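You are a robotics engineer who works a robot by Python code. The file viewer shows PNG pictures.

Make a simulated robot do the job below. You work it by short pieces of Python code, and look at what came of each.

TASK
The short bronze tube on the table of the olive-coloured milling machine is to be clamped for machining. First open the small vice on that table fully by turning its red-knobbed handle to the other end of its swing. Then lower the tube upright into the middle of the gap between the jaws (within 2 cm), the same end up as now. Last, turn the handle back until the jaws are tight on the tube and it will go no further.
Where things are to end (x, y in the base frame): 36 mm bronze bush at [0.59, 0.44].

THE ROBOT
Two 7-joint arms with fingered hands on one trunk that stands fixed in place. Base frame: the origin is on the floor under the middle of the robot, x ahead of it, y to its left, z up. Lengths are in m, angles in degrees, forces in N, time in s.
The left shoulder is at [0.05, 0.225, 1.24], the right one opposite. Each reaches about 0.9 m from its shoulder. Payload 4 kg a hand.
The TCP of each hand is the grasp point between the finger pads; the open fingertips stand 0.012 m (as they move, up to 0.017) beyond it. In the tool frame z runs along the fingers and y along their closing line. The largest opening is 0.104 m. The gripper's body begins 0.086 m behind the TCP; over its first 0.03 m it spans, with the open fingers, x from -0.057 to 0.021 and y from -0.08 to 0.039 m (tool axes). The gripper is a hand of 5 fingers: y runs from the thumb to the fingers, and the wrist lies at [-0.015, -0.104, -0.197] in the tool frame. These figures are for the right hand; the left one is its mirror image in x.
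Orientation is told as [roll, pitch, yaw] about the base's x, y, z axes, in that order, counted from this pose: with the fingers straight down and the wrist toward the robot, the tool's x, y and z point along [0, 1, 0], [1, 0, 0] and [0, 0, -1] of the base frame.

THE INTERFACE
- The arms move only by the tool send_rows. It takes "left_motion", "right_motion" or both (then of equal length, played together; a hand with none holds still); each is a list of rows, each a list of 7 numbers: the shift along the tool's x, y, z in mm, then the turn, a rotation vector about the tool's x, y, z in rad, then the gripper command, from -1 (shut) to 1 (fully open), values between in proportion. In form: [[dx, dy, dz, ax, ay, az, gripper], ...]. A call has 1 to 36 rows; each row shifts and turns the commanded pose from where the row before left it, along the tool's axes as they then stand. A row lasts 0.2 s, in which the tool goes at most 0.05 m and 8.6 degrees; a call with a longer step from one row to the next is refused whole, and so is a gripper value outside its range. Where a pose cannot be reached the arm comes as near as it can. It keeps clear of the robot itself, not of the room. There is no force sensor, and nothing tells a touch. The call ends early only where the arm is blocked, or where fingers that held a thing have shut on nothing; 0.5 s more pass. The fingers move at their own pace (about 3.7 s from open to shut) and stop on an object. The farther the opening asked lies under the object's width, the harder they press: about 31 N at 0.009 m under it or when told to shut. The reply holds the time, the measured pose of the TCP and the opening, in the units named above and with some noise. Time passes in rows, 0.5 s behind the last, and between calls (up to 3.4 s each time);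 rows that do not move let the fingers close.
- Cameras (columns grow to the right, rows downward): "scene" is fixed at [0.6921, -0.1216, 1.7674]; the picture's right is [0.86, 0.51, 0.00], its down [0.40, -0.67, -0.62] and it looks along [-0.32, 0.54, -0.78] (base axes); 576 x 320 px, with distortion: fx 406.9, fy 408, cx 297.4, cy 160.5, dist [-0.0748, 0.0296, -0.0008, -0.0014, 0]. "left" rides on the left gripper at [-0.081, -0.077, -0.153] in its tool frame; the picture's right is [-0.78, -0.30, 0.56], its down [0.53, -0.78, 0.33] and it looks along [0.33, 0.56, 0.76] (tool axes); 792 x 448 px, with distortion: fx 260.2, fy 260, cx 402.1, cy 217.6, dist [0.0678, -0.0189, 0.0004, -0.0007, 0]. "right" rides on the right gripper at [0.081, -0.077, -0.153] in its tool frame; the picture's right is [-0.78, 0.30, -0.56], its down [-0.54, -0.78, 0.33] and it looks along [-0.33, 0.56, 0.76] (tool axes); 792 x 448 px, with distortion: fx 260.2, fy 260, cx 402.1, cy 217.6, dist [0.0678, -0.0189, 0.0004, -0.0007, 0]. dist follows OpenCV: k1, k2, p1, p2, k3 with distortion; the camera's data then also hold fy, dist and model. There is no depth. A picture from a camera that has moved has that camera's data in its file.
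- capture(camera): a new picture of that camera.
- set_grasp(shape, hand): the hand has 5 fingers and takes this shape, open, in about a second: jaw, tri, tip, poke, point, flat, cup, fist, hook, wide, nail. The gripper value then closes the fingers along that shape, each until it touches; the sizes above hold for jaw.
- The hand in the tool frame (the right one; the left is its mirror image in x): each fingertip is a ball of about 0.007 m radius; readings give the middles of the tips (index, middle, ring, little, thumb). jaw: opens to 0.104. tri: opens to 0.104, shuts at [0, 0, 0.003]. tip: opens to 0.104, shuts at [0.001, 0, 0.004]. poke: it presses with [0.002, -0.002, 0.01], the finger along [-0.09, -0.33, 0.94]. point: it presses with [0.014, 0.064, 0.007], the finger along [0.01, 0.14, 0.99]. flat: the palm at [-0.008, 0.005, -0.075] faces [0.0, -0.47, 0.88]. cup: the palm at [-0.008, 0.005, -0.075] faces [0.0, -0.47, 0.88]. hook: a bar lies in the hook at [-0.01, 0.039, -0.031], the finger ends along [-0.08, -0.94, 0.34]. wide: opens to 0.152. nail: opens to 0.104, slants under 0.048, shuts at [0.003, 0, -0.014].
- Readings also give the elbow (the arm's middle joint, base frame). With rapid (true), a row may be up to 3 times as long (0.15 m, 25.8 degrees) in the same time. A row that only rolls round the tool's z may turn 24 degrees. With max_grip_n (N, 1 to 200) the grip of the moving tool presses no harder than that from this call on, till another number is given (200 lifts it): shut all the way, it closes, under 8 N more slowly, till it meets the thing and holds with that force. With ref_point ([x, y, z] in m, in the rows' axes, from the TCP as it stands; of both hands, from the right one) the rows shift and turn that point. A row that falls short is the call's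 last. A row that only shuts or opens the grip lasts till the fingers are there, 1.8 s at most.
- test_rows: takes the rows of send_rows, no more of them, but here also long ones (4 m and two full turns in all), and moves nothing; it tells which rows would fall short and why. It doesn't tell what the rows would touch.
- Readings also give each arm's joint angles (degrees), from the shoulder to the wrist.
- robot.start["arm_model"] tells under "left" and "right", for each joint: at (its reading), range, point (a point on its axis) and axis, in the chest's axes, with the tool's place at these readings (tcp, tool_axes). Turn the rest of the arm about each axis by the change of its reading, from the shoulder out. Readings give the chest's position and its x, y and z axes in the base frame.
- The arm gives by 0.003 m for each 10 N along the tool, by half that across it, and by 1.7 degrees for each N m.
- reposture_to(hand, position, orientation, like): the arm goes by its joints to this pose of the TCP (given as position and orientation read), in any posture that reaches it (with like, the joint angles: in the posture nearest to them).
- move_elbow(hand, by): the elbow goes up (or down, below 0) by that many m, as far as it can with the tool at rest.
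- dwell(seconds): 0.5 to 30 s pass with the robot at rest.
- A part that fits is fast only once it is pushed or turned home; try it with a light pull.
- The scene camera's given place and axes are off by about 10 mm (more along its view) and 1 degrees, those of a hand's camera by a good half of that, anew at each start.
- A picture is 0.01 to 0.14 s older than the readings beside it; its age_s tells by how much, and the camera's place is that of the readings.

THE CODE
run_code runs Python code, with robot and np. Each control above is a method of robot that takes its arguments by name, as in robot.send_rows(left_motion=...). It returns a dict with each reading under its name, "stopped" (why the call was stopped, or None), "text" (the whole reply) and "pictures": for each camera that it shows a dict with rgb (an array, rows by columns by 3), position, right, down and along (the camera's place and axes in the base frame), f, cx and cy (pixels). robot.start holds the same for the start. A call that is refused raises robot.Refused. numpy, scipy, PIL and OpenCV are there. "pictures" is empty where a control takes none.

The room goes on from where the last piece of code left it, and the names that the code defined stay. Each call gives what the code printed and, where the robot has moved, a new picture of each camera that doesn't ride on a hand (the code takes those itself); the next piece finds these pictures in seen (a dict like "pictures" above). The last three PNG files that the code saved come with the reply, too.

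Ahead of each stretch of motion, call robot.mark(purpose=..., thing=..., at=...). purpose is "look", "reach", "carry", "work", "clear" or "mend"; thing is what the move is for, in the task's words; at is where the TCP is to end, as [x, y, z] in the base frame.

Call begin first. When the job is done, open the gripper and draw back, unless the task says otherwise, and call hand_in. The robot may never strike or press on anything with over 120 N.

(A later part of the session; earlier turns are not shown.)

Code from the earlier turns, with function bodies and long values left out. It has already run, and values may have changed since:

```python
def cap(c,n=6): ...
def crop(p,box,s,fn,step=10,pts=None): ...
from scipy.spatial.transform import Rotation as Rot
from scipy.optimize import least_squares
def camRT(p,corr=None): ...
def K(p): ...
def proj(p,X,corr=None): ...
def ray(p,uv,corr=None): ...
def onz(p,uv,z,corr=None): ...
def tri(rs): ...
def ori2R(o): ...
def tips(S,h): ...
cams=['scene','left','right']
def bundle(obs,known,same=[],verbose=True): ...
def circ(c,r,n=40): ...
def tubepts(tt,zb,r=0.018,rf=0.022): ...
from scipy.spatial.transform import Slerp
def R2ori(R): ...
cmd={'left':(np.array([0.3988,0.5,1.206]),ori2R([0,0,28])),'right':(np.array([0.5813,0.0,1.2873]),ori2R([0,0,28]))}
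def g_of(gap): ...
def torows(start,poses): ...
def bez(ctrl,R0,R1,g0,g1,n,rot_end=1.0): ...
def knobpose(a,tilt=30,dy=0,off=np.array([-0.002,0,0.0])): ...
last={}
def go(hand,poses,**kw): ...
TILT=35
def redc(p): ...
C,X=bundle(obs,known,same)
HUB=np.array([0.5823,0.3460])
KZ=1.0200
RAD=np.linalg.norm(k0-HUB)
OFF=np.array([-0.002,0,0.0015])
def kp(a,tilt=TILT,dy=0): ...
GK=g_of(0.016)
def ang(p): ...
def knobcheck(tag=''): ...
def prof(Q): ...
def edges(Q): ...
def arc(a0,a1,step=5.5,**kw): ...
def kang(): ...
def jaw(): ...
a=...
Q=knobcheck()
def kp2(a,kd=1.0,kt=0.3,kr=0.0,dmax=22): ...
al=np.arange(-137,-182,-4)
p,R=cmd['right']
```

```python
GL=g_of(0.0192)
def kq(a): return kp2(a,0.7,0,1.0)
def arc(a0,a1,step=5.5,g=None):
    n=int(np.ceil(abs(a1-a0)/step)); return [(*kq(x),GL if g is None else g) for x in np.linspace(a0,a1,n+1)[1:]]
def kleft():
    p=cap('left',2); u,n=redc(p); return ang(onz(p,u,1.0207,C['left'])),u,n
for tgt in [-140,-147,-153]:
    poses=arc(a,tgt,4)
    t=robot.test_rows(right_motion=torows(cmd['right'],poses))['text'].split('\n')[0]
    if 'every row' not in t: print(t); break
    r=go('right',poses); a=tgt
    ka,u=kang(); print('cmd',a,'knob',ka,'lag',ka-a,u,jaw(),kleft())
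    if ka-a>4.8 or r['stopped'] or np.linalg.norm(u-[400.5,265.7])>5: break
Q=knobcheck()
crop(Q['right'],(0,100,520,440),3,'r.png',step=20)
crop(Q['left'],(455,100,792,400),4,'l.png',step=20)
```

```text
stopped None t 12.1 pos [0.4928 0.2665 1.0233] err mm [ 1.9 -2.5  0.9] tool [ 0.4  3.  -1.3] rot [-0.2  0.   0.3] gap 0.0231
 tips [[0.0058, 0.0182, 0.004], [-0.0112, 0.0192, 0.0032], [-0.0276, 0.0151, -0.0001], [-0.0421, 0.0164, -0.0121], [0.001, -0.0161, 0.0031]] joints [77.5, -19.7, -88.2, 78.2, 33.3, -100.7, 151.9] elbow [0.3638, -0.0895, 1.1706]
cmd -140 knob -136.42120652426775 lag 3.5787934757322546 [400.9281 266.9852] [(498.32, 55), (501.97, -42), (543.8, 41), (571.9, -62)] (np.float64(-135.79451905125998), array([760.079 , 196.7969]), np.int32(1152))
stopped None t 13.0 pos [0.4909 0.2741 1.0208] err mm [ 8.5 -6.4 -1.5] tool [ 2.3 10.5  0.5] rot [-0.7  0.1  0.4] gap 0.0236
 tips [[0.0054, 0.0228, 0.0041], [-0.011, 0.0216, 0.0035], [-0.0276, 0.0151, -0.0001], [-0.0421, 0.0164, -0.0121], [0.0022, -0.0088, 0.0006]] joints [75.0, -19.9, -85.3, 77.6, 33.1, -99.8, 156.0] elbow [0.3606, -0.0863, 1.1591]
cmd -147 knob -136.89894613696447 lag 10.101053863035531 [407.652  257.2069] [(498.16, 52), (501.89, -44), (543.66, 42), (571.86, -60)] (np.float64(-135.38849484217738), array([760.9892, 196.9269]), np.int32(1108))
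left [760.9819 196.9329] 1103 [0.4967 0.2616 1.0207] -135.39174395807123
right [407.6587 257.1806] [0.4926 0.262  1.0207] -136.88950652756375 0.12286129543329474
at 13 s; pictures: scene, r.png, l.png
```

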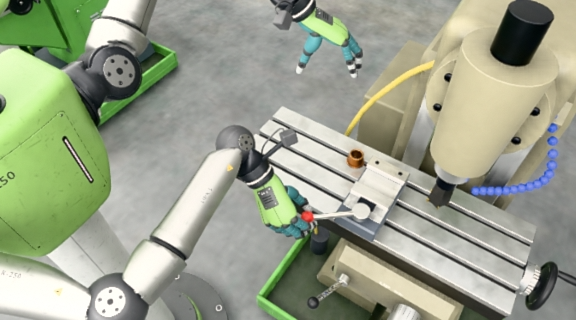

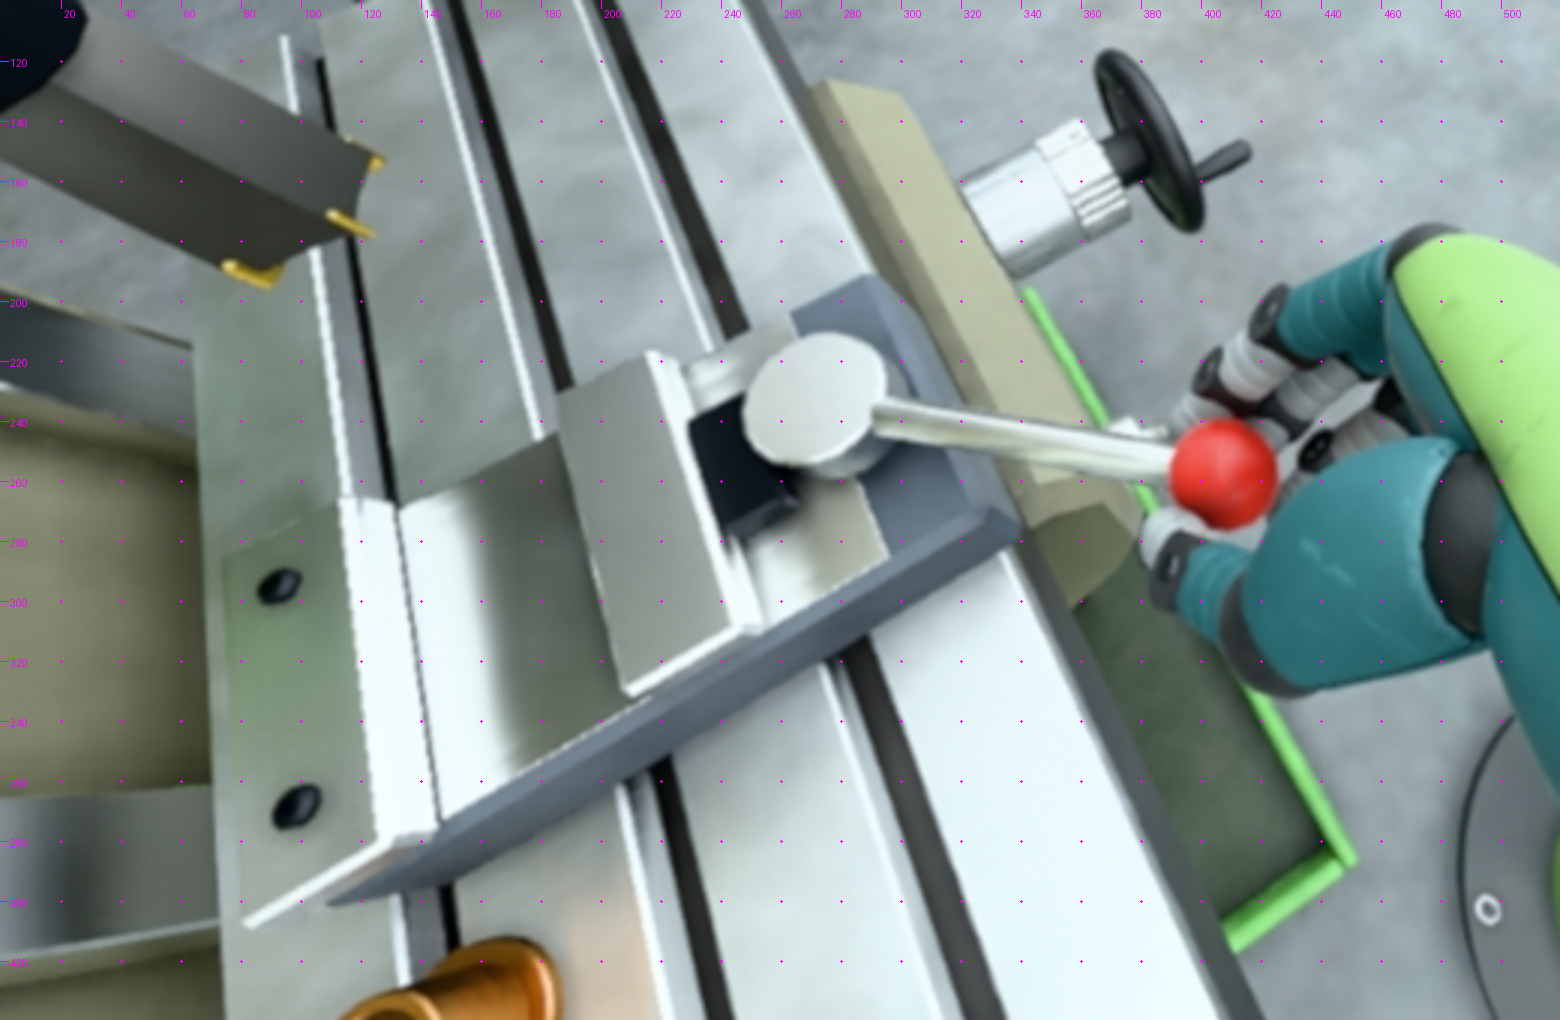

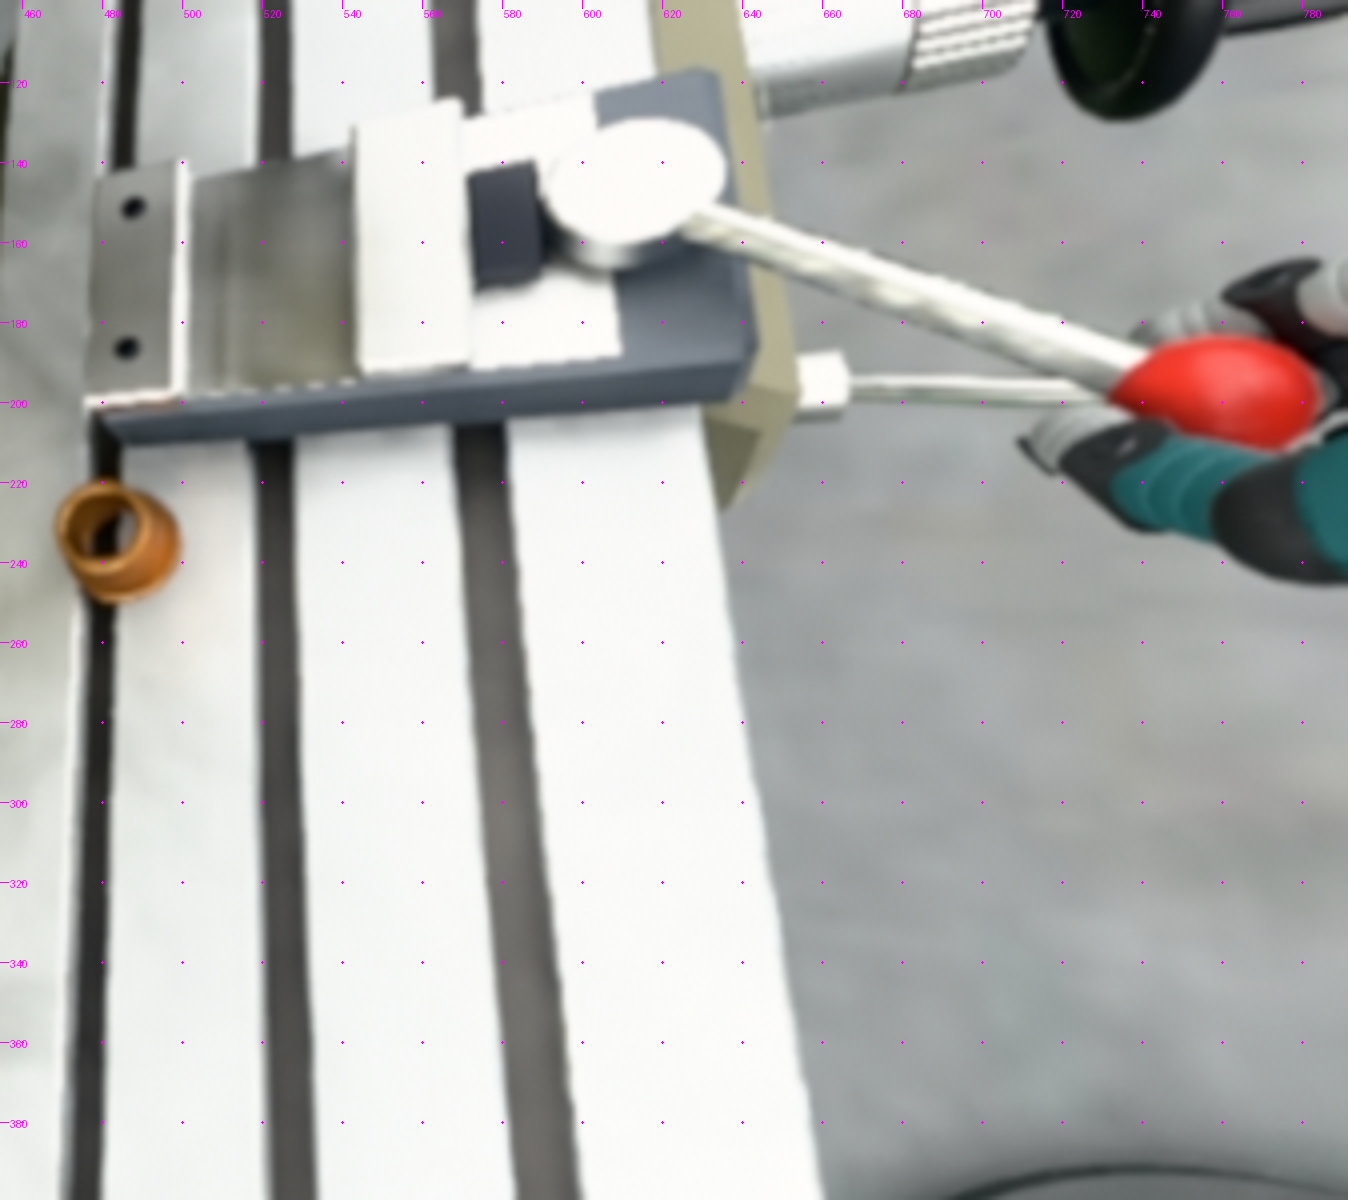

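```python
def go2(pl,pr,**kw):
    n=max(len(pl),len(pr)); pl=pl+[pl[-1]]*(n-len(pl)); pr=pr+[pr[-1]]*(n-len(pr))
    L=torows(cmd['left'],pl); Rr=torows(cmd['right'],pr)
    t=robot.test_rows(left_motion=L,right_motion=Rr)['text'].split('\n')[0]; print(t)
    assert 'every row' in t
    r=robot.send_rows(left_motion=L,right_motion=Rr,**kw)
    print('stopped',r['stopped'],r['clock'])
    for hand,poses in [('left',pl),('right',pr)]:
        cmd[hand]=(poses[-1][0],poses[-1][1]); last[hand]=r
        p=np.array(r[hand+'_position']); R=ori2R(r[hand+'_orientation'])
        print(hand,'pos',p,'err mm',((p-cmd[hand][0])*1000).round(1),'tool',(cmd[hand][1].T@(p-cmd[hand][0])*1000).round(1),'rot',np.degrees(Rot.from_matrix(cmd[hand][1].T@R).as_rotvec()).round(1),'gap',r[hand+'_finger_gap'])
        print(' tips',r[hand+'_fingertips'],'elbow',r[hand+'_elbow'])
    return r
print('gap faces',onz(Q['left'],(498.2,160),1.0016,C['left']),onz(Q['left'],(543.7,160),1.0016,C['left']))
QOPEN=Q
Rr_=kq(-147)[1]
def kpos(a): return np.r_[HUB+(RAD+0.001)*np.array([np.cos(np.radians(a)),np.sin(np.radians(a))]),KZ]
pr=[(kpos(x)-Rr_@OFF,Rr_,GL) for x in [-142,-138.5]]; a=-138.5
TUBE=X['tubetop'].copy(); RL=ori2R([0,0,50]); OFFL=np.array([0.0015,0,0])
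pg=TUBE-[0,0,0.005]-RL@OFFL
pre=pg+[0,0,0.045]
pl=bez([cmd['left'][0],pre+[0,0,0.09],pre],cmd['left'][1],RL,1,g_of(0.056),9)
robot.mark(purpose='reach',thing='short bronze tube',at=pg.tolist())
r=go2(pl,pr)
P3={c:cap(c,4) for c in cams}
print(kang())
pts=tubepts(TUBE,0.9457)
crop(P3['left'],(300,60,700,400),4,'l.png',step=20,pts=proj(P3['left'],np.r_[pts,[X[k] for k in ['boltL','boltR','fixFL','fixFR','fixNL','fixNR','hub']]],C['left']))
crop(P3['right'],(0,100,520,448),3,'r.png',step=20,pts=proj(P3['right'],np.r_[pts,[X[k] for k in ['boltL','boltR','fixFL','fixFR','fixNL','fixNR','hub','bedNL','bedNR']]],C['right']))
```

```text
gap faces [0.5991 0.4738 1.0016] [0.5838 0.4157 1.0016]
every row is in reach
stopped None 15.3
left pos [0.4993 0.5067 1.0165] err mm [ 0.8 -0.4 -1.1] tool [-0.8  0.2  1.1] rot [ 0.2 -0.1  0.1] gap 0.0578
 tips [[-0.0061, 0.0347, 0.0039], [0.0108, 0.0347, 0.0038], [0.0275, 0.0356, 0.0002], [0.0421, 0.0374, -0.0127], [0.0005, -0.0372, 0.0035]] elbow [0.1468, 0.537, 1.371]
right pos [0.4932 0.27   1.021 ] err mm [ 0.8  4.3 -1.3] tool [ 1.6 -2.3  3.6] rot [0.3 0.1 0.1] gap 0.0211
 tips [[0.0074, 0.0204, 0.0049], [-0.011, 0.0203, 0.0031], [-0.0268, 0.0129, 0.0001], [-0.0424, 0.0143, -0.0132], [0.0024, -0.0125, 0.0018]] elbow [0.3644, -0.0945, 1.1559]
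(np.float64(-136.3215144883443), array([404.2042, 263.2128]))
at 15 s; pictures: scene, l.png, r.png
```

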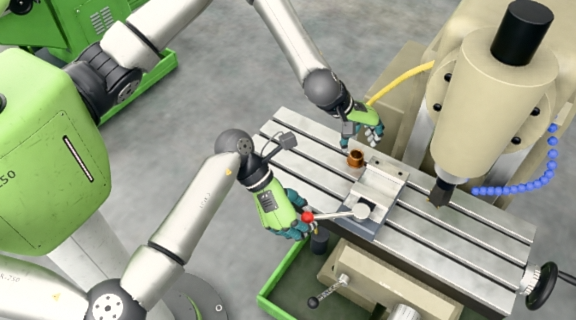

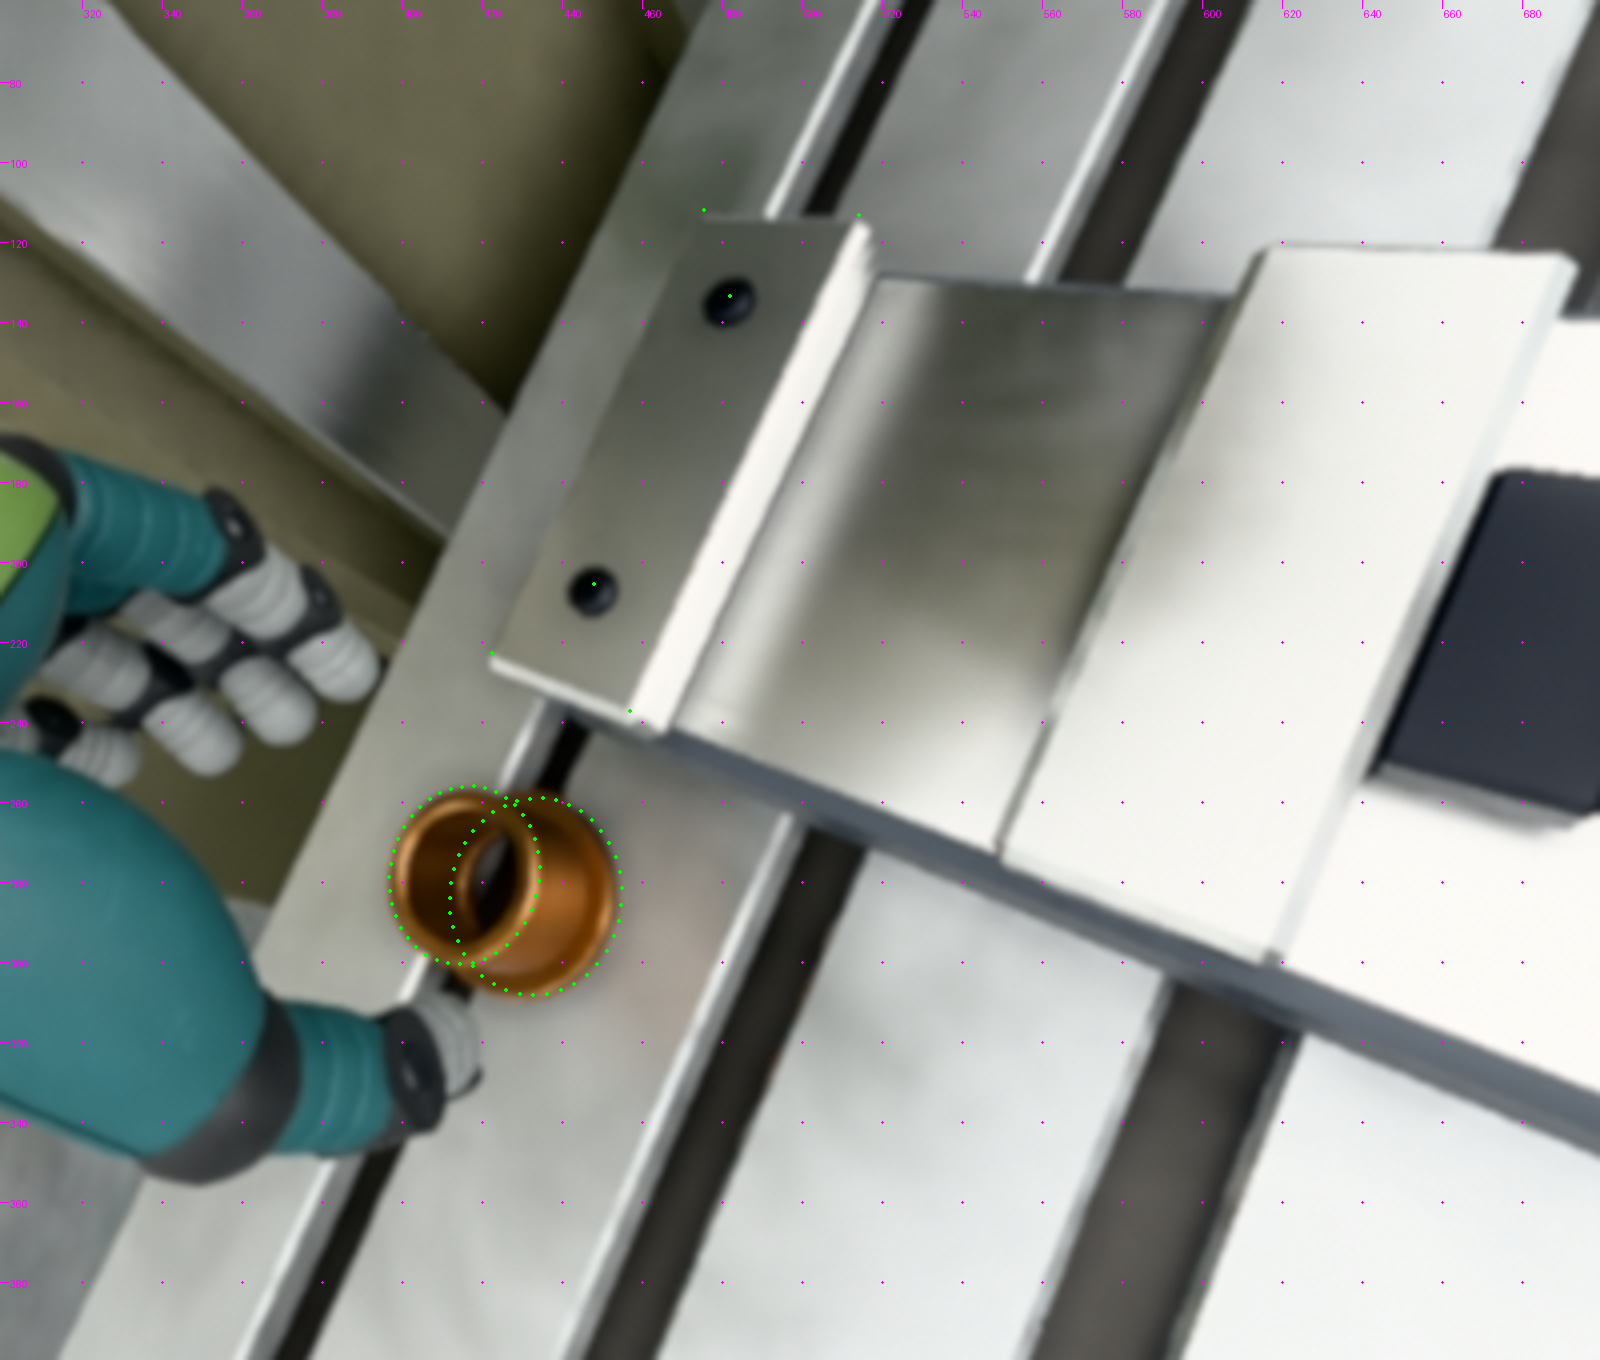

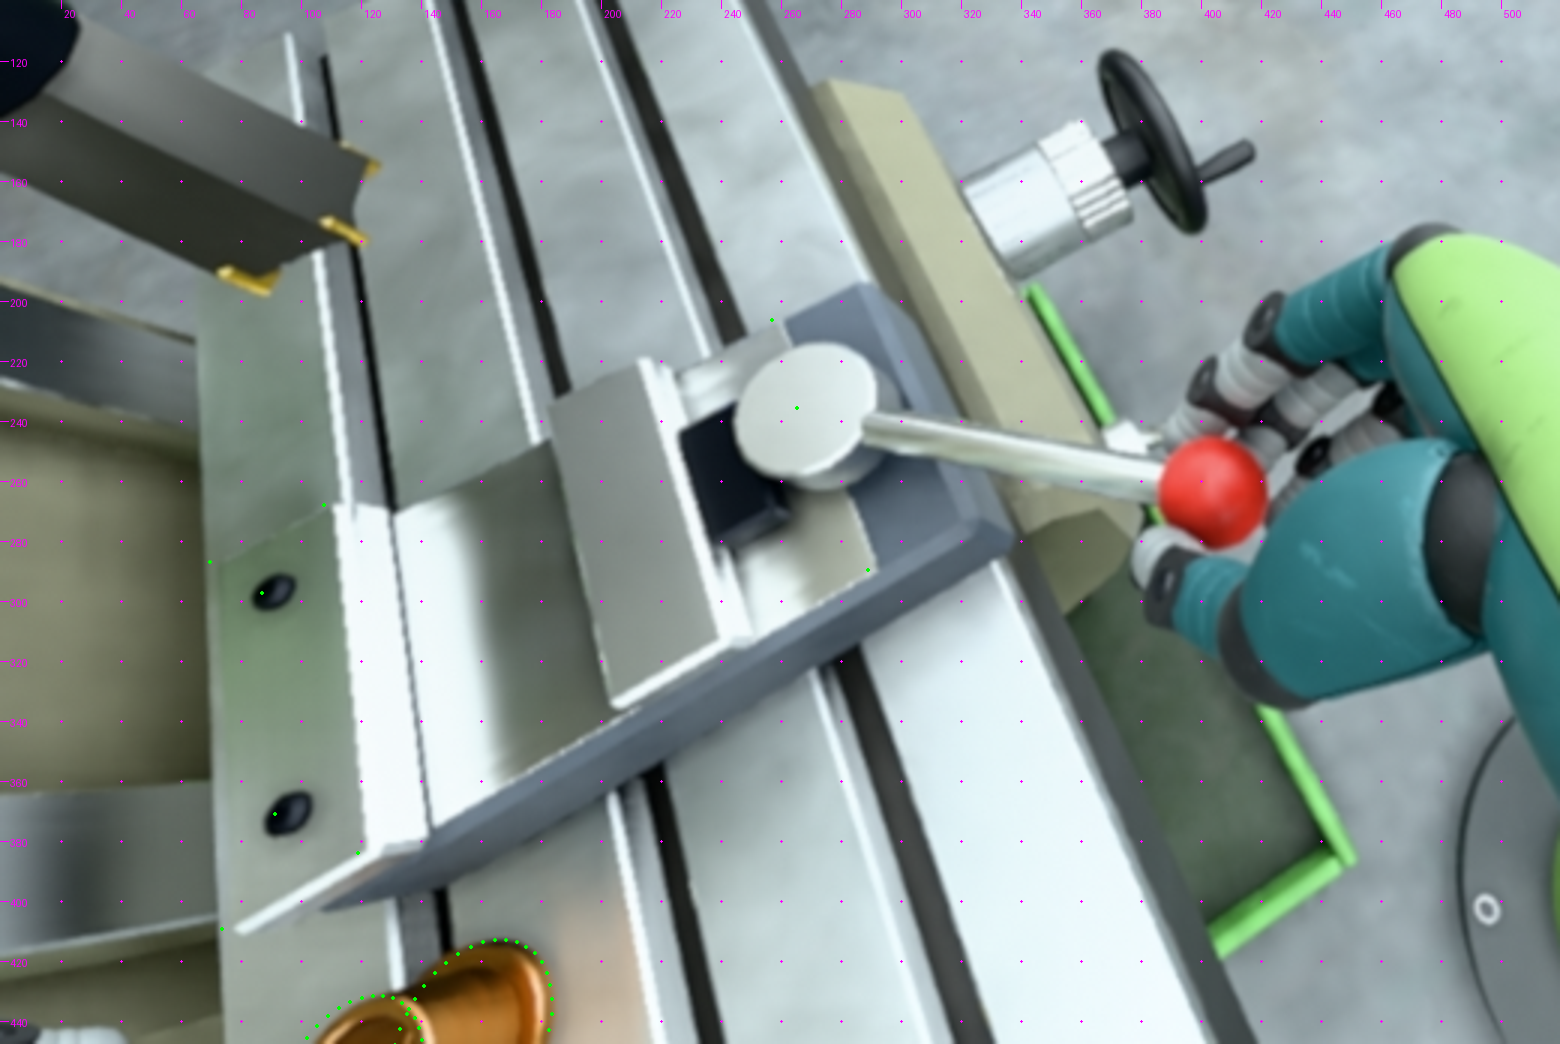

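```python
print('scene knob',redc(QOPEN['scene']),redc(P3['scene']))
pg2=pg+[-0.0005,0,0.0]
GT=g_of(0.027)
r=go('left',bez([cmd['left'][0],pg2],RL,RL,g_of(0.056),g_of(0.048),4)+[(pg2,RL,GT)])
P4={c:cap(c,4) for c in cams}
crop(P4['left'],(280,160,540,380),5,'l.png',step=20,pts=proj(P4['left'],pts,C['left']))
crop(P4['scene'],(240,70,460,270),5,'s.png',step=20)
```

```text
scene knob (array([307.2544, 215.9649]), np.int32(114)) (array([307.1085, 216.6434]), np.int32(129))
stopped None t 17.8 pos [0.4977 0.5068 0.9738] err mm [-0.3 -0.3  1.2] tool [ 0.1 -0.4 -1.2] rot [ 0.1 -0.1  0.1] gap 0.0304
 tips [[-0.0058, 0.024, 0.0035], [0.0107, 0.0259, 0.0033], [0.0268, 0.0196, -0.0005], [0.0427, 0.0212, -0.0131], [-0.0001, -0.0177, 0.0023]] joints [-37.6, 116.6, 9.8, 108.2, 57.8, -54.5, 102.1] elbow [0.1645, 0.5359, 1.3548]
at 18 s; pictures: scene, l.png, s.png
```

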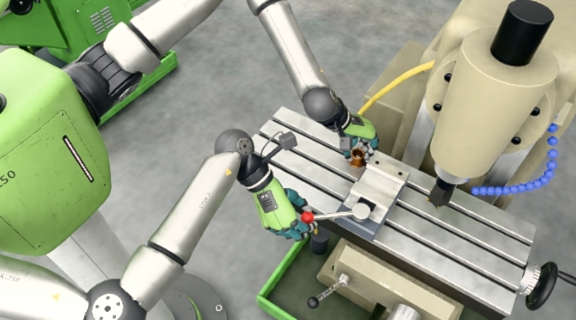

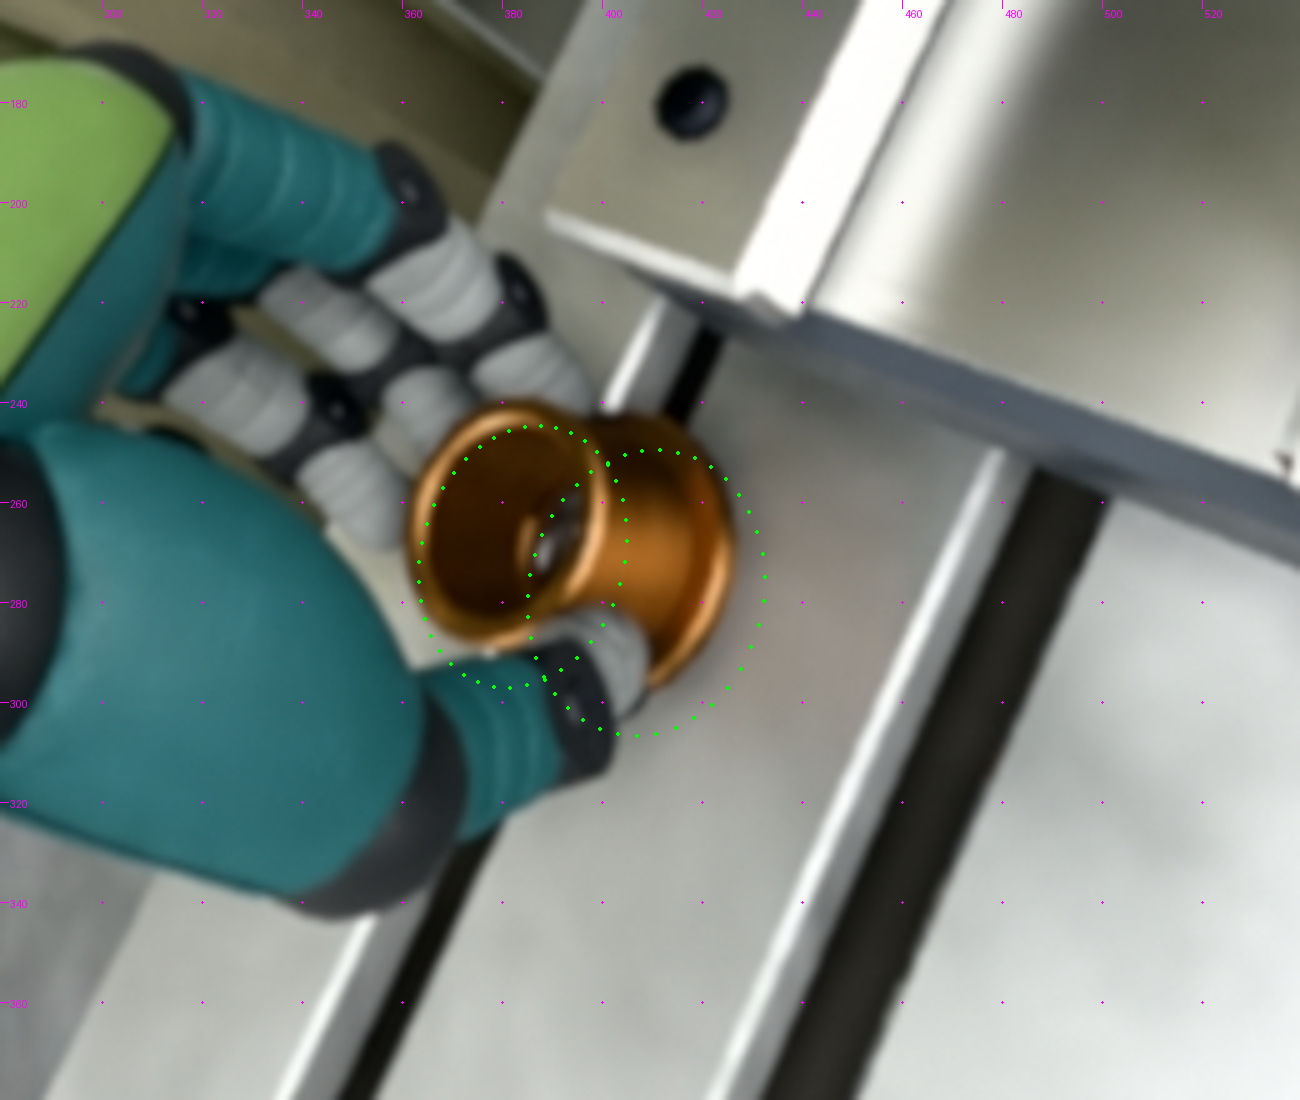

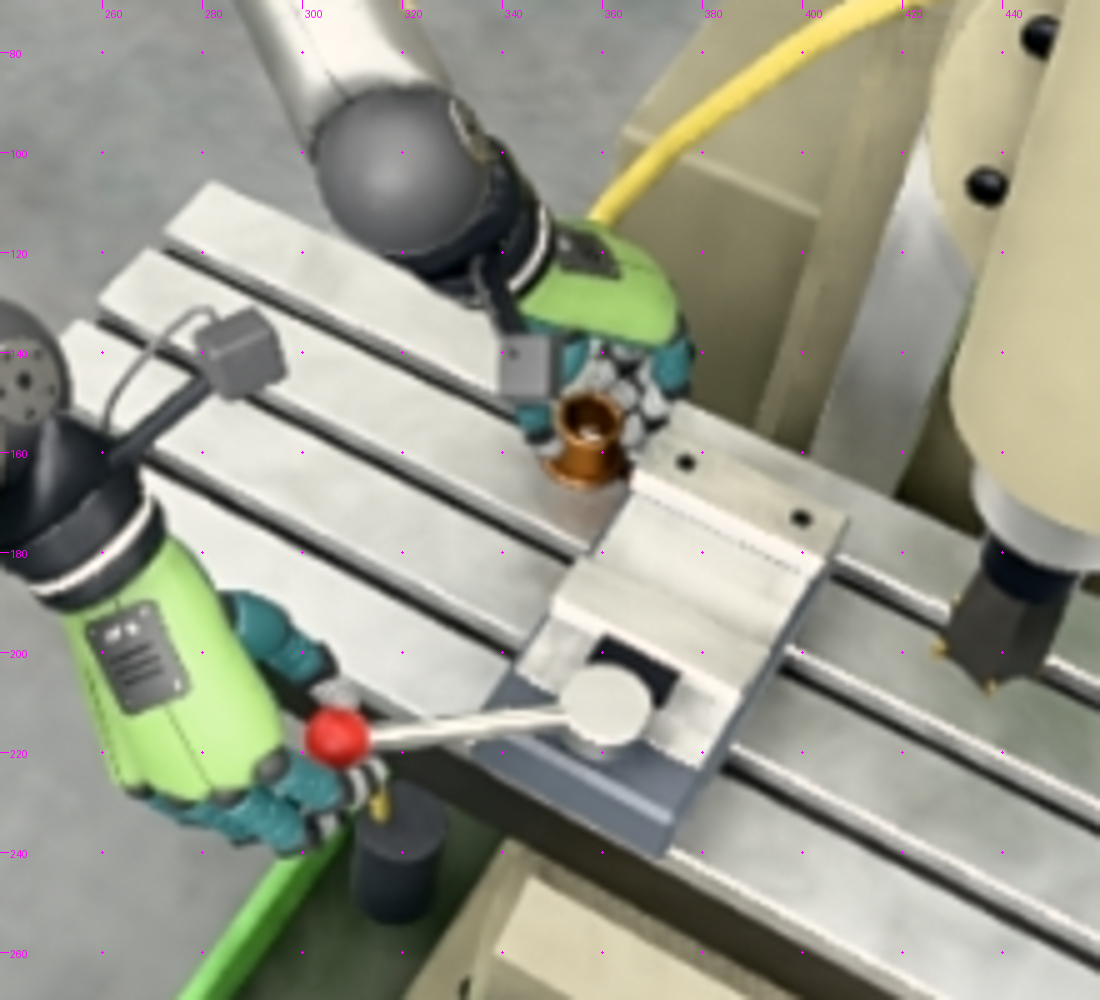

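```python
def circn(c,n,r,m=200):
    n=n/np.linalg.norm(n); e1=np.cross([0,1,0],n); e1/=np.linalg.norm(e1); e2=np.cross(n,e1)
    t=np.linspace(0,2*np.pi,m,endpoint=False); return c+r*(np.outer(np.cos(t),e1)+np.outer(np.sin(t),e2))
def circres(p,cn,uvs,c,n,r):
    out=[]
    for uv in uvs:
        t,d=ray(p,uv,C[cn]); x=t+d*np.dot(c-t,n)/np.dot(d,n); out.append((np.linalg.norm(x-c)-r)*1000)
    return out
crop(P4['left'],(350,230,440,305),12,'l.png',step=5)
crop(P3['left'],(385,245,475,320),12,'l0.png',step=5)
crop(P4['right'],(20,380,220,448),7,'r.png',step=10,pts=proj(P4['right'],pts,C['right']))
```

```text
at 18 s; pictures: l.png, l0.png, r.png
```

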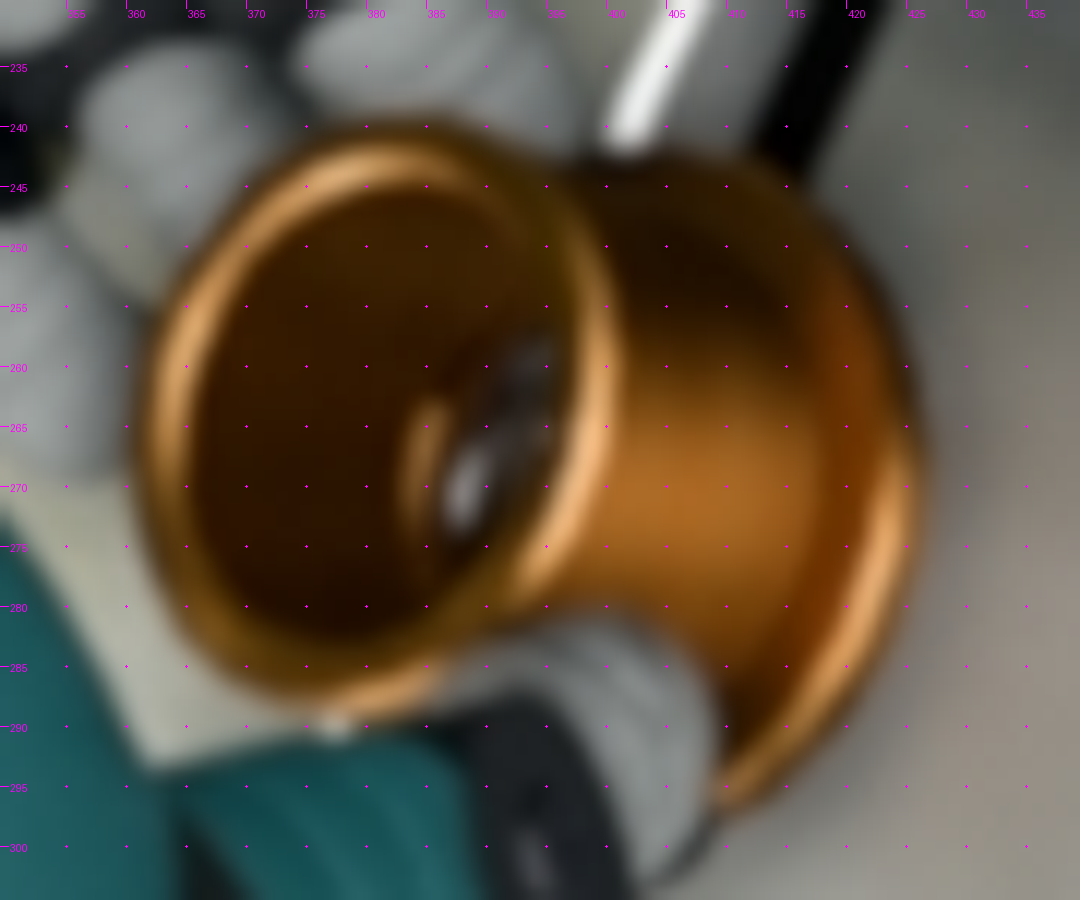

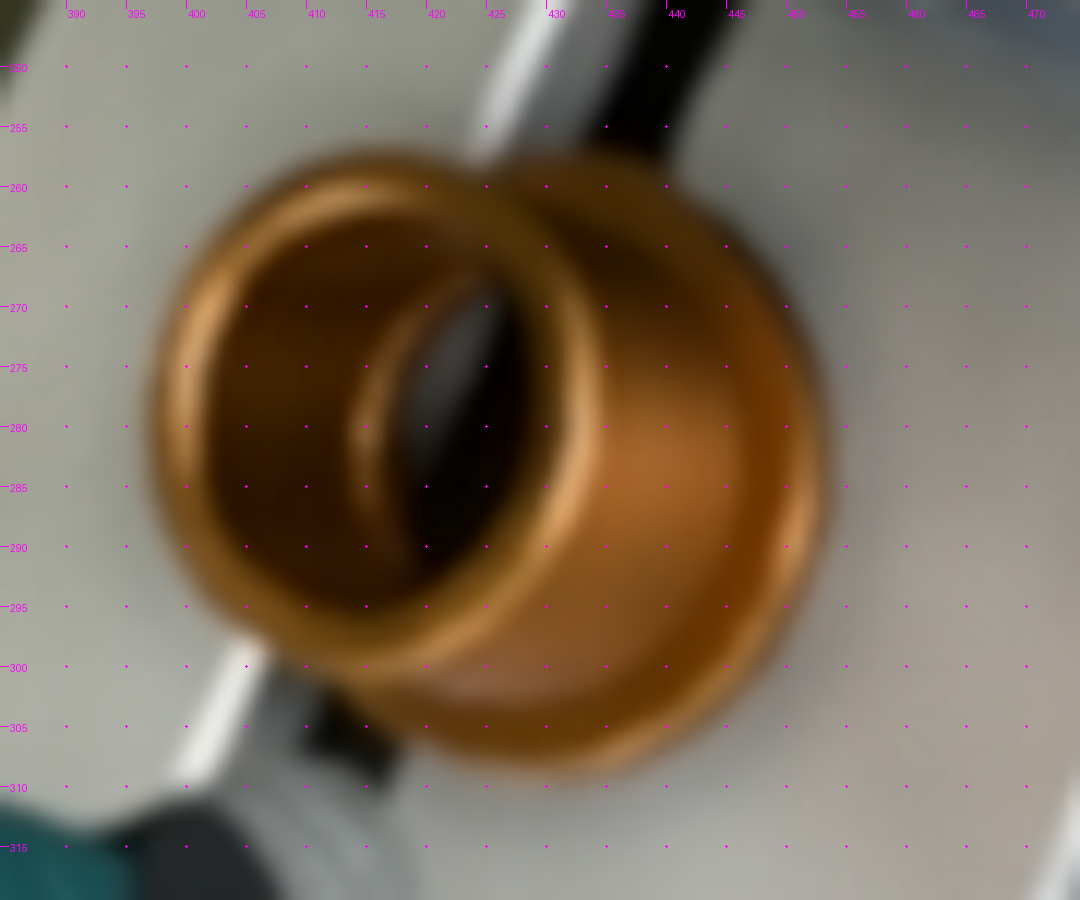

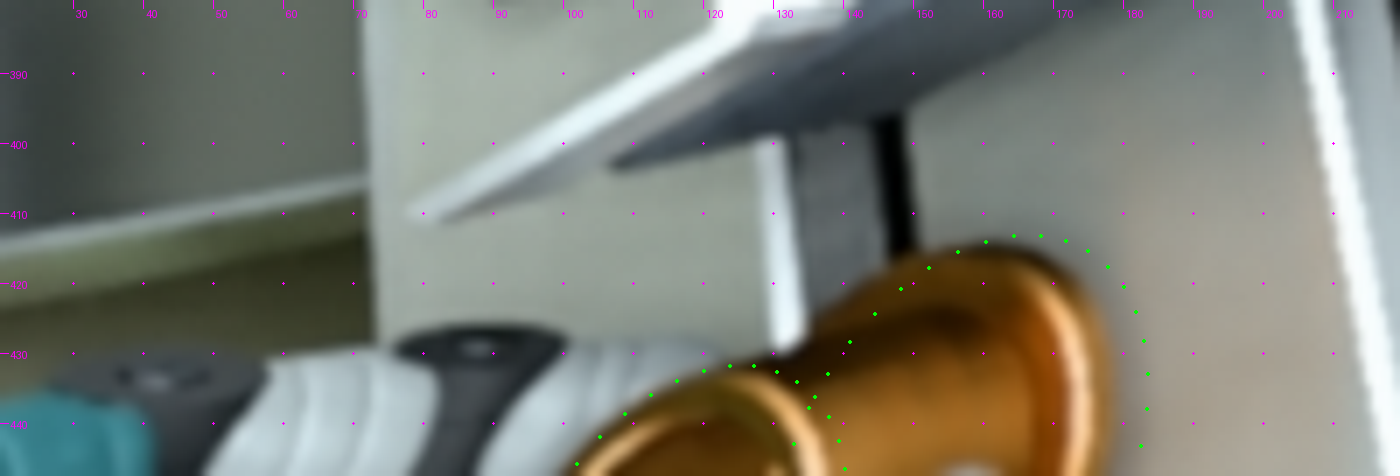

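```python
top3=[(415,256.8),(405,260.5),(399,268.5),(396.7,280),(399,291),(405,298),(415,301.7),(425,297.5),(432,289),(434.7,279),(433,269.5)]
fl3=[(434,256.8),(443,261),(450,268.5),(453.8,282),(451.5,295),(445,304),(432,309.5),(420,307)]
top4=[(383,239),(372,242.5),(364,253),(360.5,266),(362,278),(367,286),(378,289.5),(397,276),(401.5,262),(399.5,251),(392,241.8)]
fl4=[(405,241.7),(415,245.3),(422,253.5),(426.7,268),(425,281),(419,291),(411,297.5)]
z=np.array([0,0,1.])
s=least_squares(lambda v:circres(P3['left'],'left',top3,np.array([v[0],v[1],v[2]]),z,v[3])+circres(P3['left'],'left',fl3,np.array([v[0],v[1],0.9472]),z,v[4]),[0.497,0.508,0.977,0.018,0.022]); print(s.x,np.abs(s.fun).max())
Hh=s.x[2]-0.9472; rt,rf=s.x[3:5]
def fit_tube(views,c0):
    def f(v):
        n=np.array([v[3],v[4],1]); n/=np.linalg.norm(n); o=[]
        for p,cn,top,fl in views: o+=circres(p,cn,top,v[:3]+n*Hh,n,rt)+circres(p,cn,fl,v[:3],n,rf)
        return o
    s=least_squares(f,[*c0,0,0]); print('foot',s.x[:3],'tilt deg',np.degrees(s.x[3:]),'res',np.abs(s.fun).max()); return s.x
v=fit_tube([(P4['left'],'left',top4,fl4)],[0.5,0.51,0.947])
# gap
for nm,uv in {'fixNL':(457,239),'fixNR':(513.5,115),'movFL':(550.5,270),'movFR':(616,121)}.items(): print(nm,onz(P3['left'],uv,1.0016,C['left']))
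for nm,uv in {'bedL':(467,241),'bedR':(519,129)}.items(): print(nm,onz(P3['left'],uv,0.988,C['left']))
```

```text
[0.4966 0.5099 0.9744 0.0185 0.0236] 0.4232046029022767
foot [0.4995 0.5153 0.9477] tilt deg [0.5603 0.0209] res 0.7306712450708824
fixNL [0.5367 0.4745 1.0016]
fixNR [0.6342 0.4722 1.0016]
movFL [0.5381 0.4169 1.0016]
movFR [0.6302 0.4141 1.0016]
bedL [0.5394 0.4734 0.988 ]
bedR [0.6321 0.4702 0.988 ]
at 18 s; pictures: none, as the robot has not moved
```

```python
RL2=ori2R([0,0,20]); INH=np.array([0.003,0.005,0]); MID=np.array([0.5855,0.4440])
zplace=pg2[2]+(0.988-0.9457)
pp=np.r_[MID,zplace]-RL2@INH
above=pp+[0,0,0.024]
poses=bez([pg2,pg2+[-0.003,0,0.09],pg2+[0,0,0.115],above+[0,0,0.055],above],RL,RL2,GT,GT,12)
# keep the yaw until the fingers are above the vice
sl=Slerp([0,1],Rot.from_matrix([RL,RL2]))
poses=[(p,sl(float(np.clip((i-2)/8,0,1))).as_matrix(),g) for i,(p,R,g) in enumerate(poses)]
for p,R,g in poses: print(p,'foot z',round(p[2]-pg2[2]+0.9457,4),R2ori(R)[2].round())
print(robot.test_rows(left_motion=torows(cmd['left'],poses+[(pp,RL2,GT)]))['text'])
```

```text
[0.4976 0.5071 0.987 ] foot z 0.9601 50.0
[0.4975 0.5068 1.0067] foot z 0.9798 50.0
[0.4987 0.5055 1.0278] foot z 1.001 50.0
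[0.5029 0.5021 1.0472] foot z 1.0204 46.0
[0.5111 0.4957 1.0626] foot z 1.0358 42.0
[0.5235 0.486  1.0727] foot z 1.0458 39.0
[0.5388 0.4738 1.0768] foot z 1.0499 35.0
[0.5546 0.4613 1.0751] foot z 1.0482 31.0
[0.568  0.4506 1.0684] foot z 1.0415 27.0
[0.5769 0.4434 1.0583] foot z 1.0314 24.0
[0.581  0.4401 1.0475] foot z 1.0206 20.0
[0.5818 0.4395 1.0389] foot z 1.012 20.0
every row is in reach
left fingertips at the last pose, as now bent (base frame): [[0.607, 0.442, 1.011], [0.602, 0.458, 1.012], [0.592, 0.471, 1.015], [0.588, 0.487, 1.028], [0.565, 0.433, 1.013]]
at 18 s; pictures: scene
```

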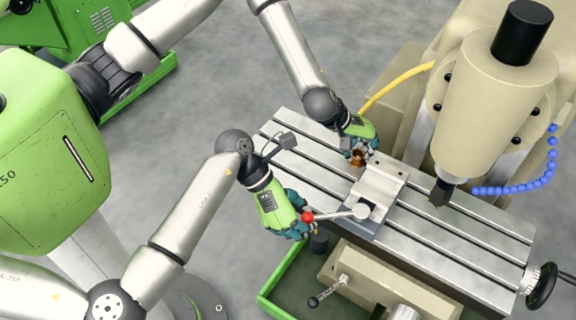

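```python
robot.mark(purpose='carry',thing='short bronze tube',at=pp.tolist())
r=go('left',poses)
P5={c:cap(c,4) for c in cams}
pts=np.r_[circ([*MID,1.012+0.0015],0.023),circ([*MID,1.012+0.030],0.018),[X[k] for k in ['boltL','boltR']]]
crop(P5['left'],(280,140,560,380),5,'l.png',step=10,pts=proj(P5['left'],pts,C['left']))
crop(P5['right'],(0,180,280,420),5,'r.png',step=10,pts=proj(P5['right'],pts,C['right']))
crop(P5['scene'],(240,60,460,260),5,'s.png',step=20,pts=proj(P5['scene'],pts,C['scene']))
```

```text
stopped None t 21.4 pos [0.5825 0.4402 1.0391] err mm [0.7 0.7 0.2] tool [ 0.5  0.9 -0.2] rot [ 0.   0.  -0.2] gap 0.029
 tips [[-0.006, 0.0223, 0.0037], [0.0096, 0.0225, 0.0038], [0.0273, 0.0167, 0.0001], [0.0428, 0.0205, -0.0127], [0.0, -0.0216, 0.003]] joints [-40.3, 125.1, 19.2, 99.5, 75.5, -39.3, 67.5] elbow [0.1953, 0.5078, 1.3829]
at 21 s; pictures: scene, l.png, r.png, s.png
```

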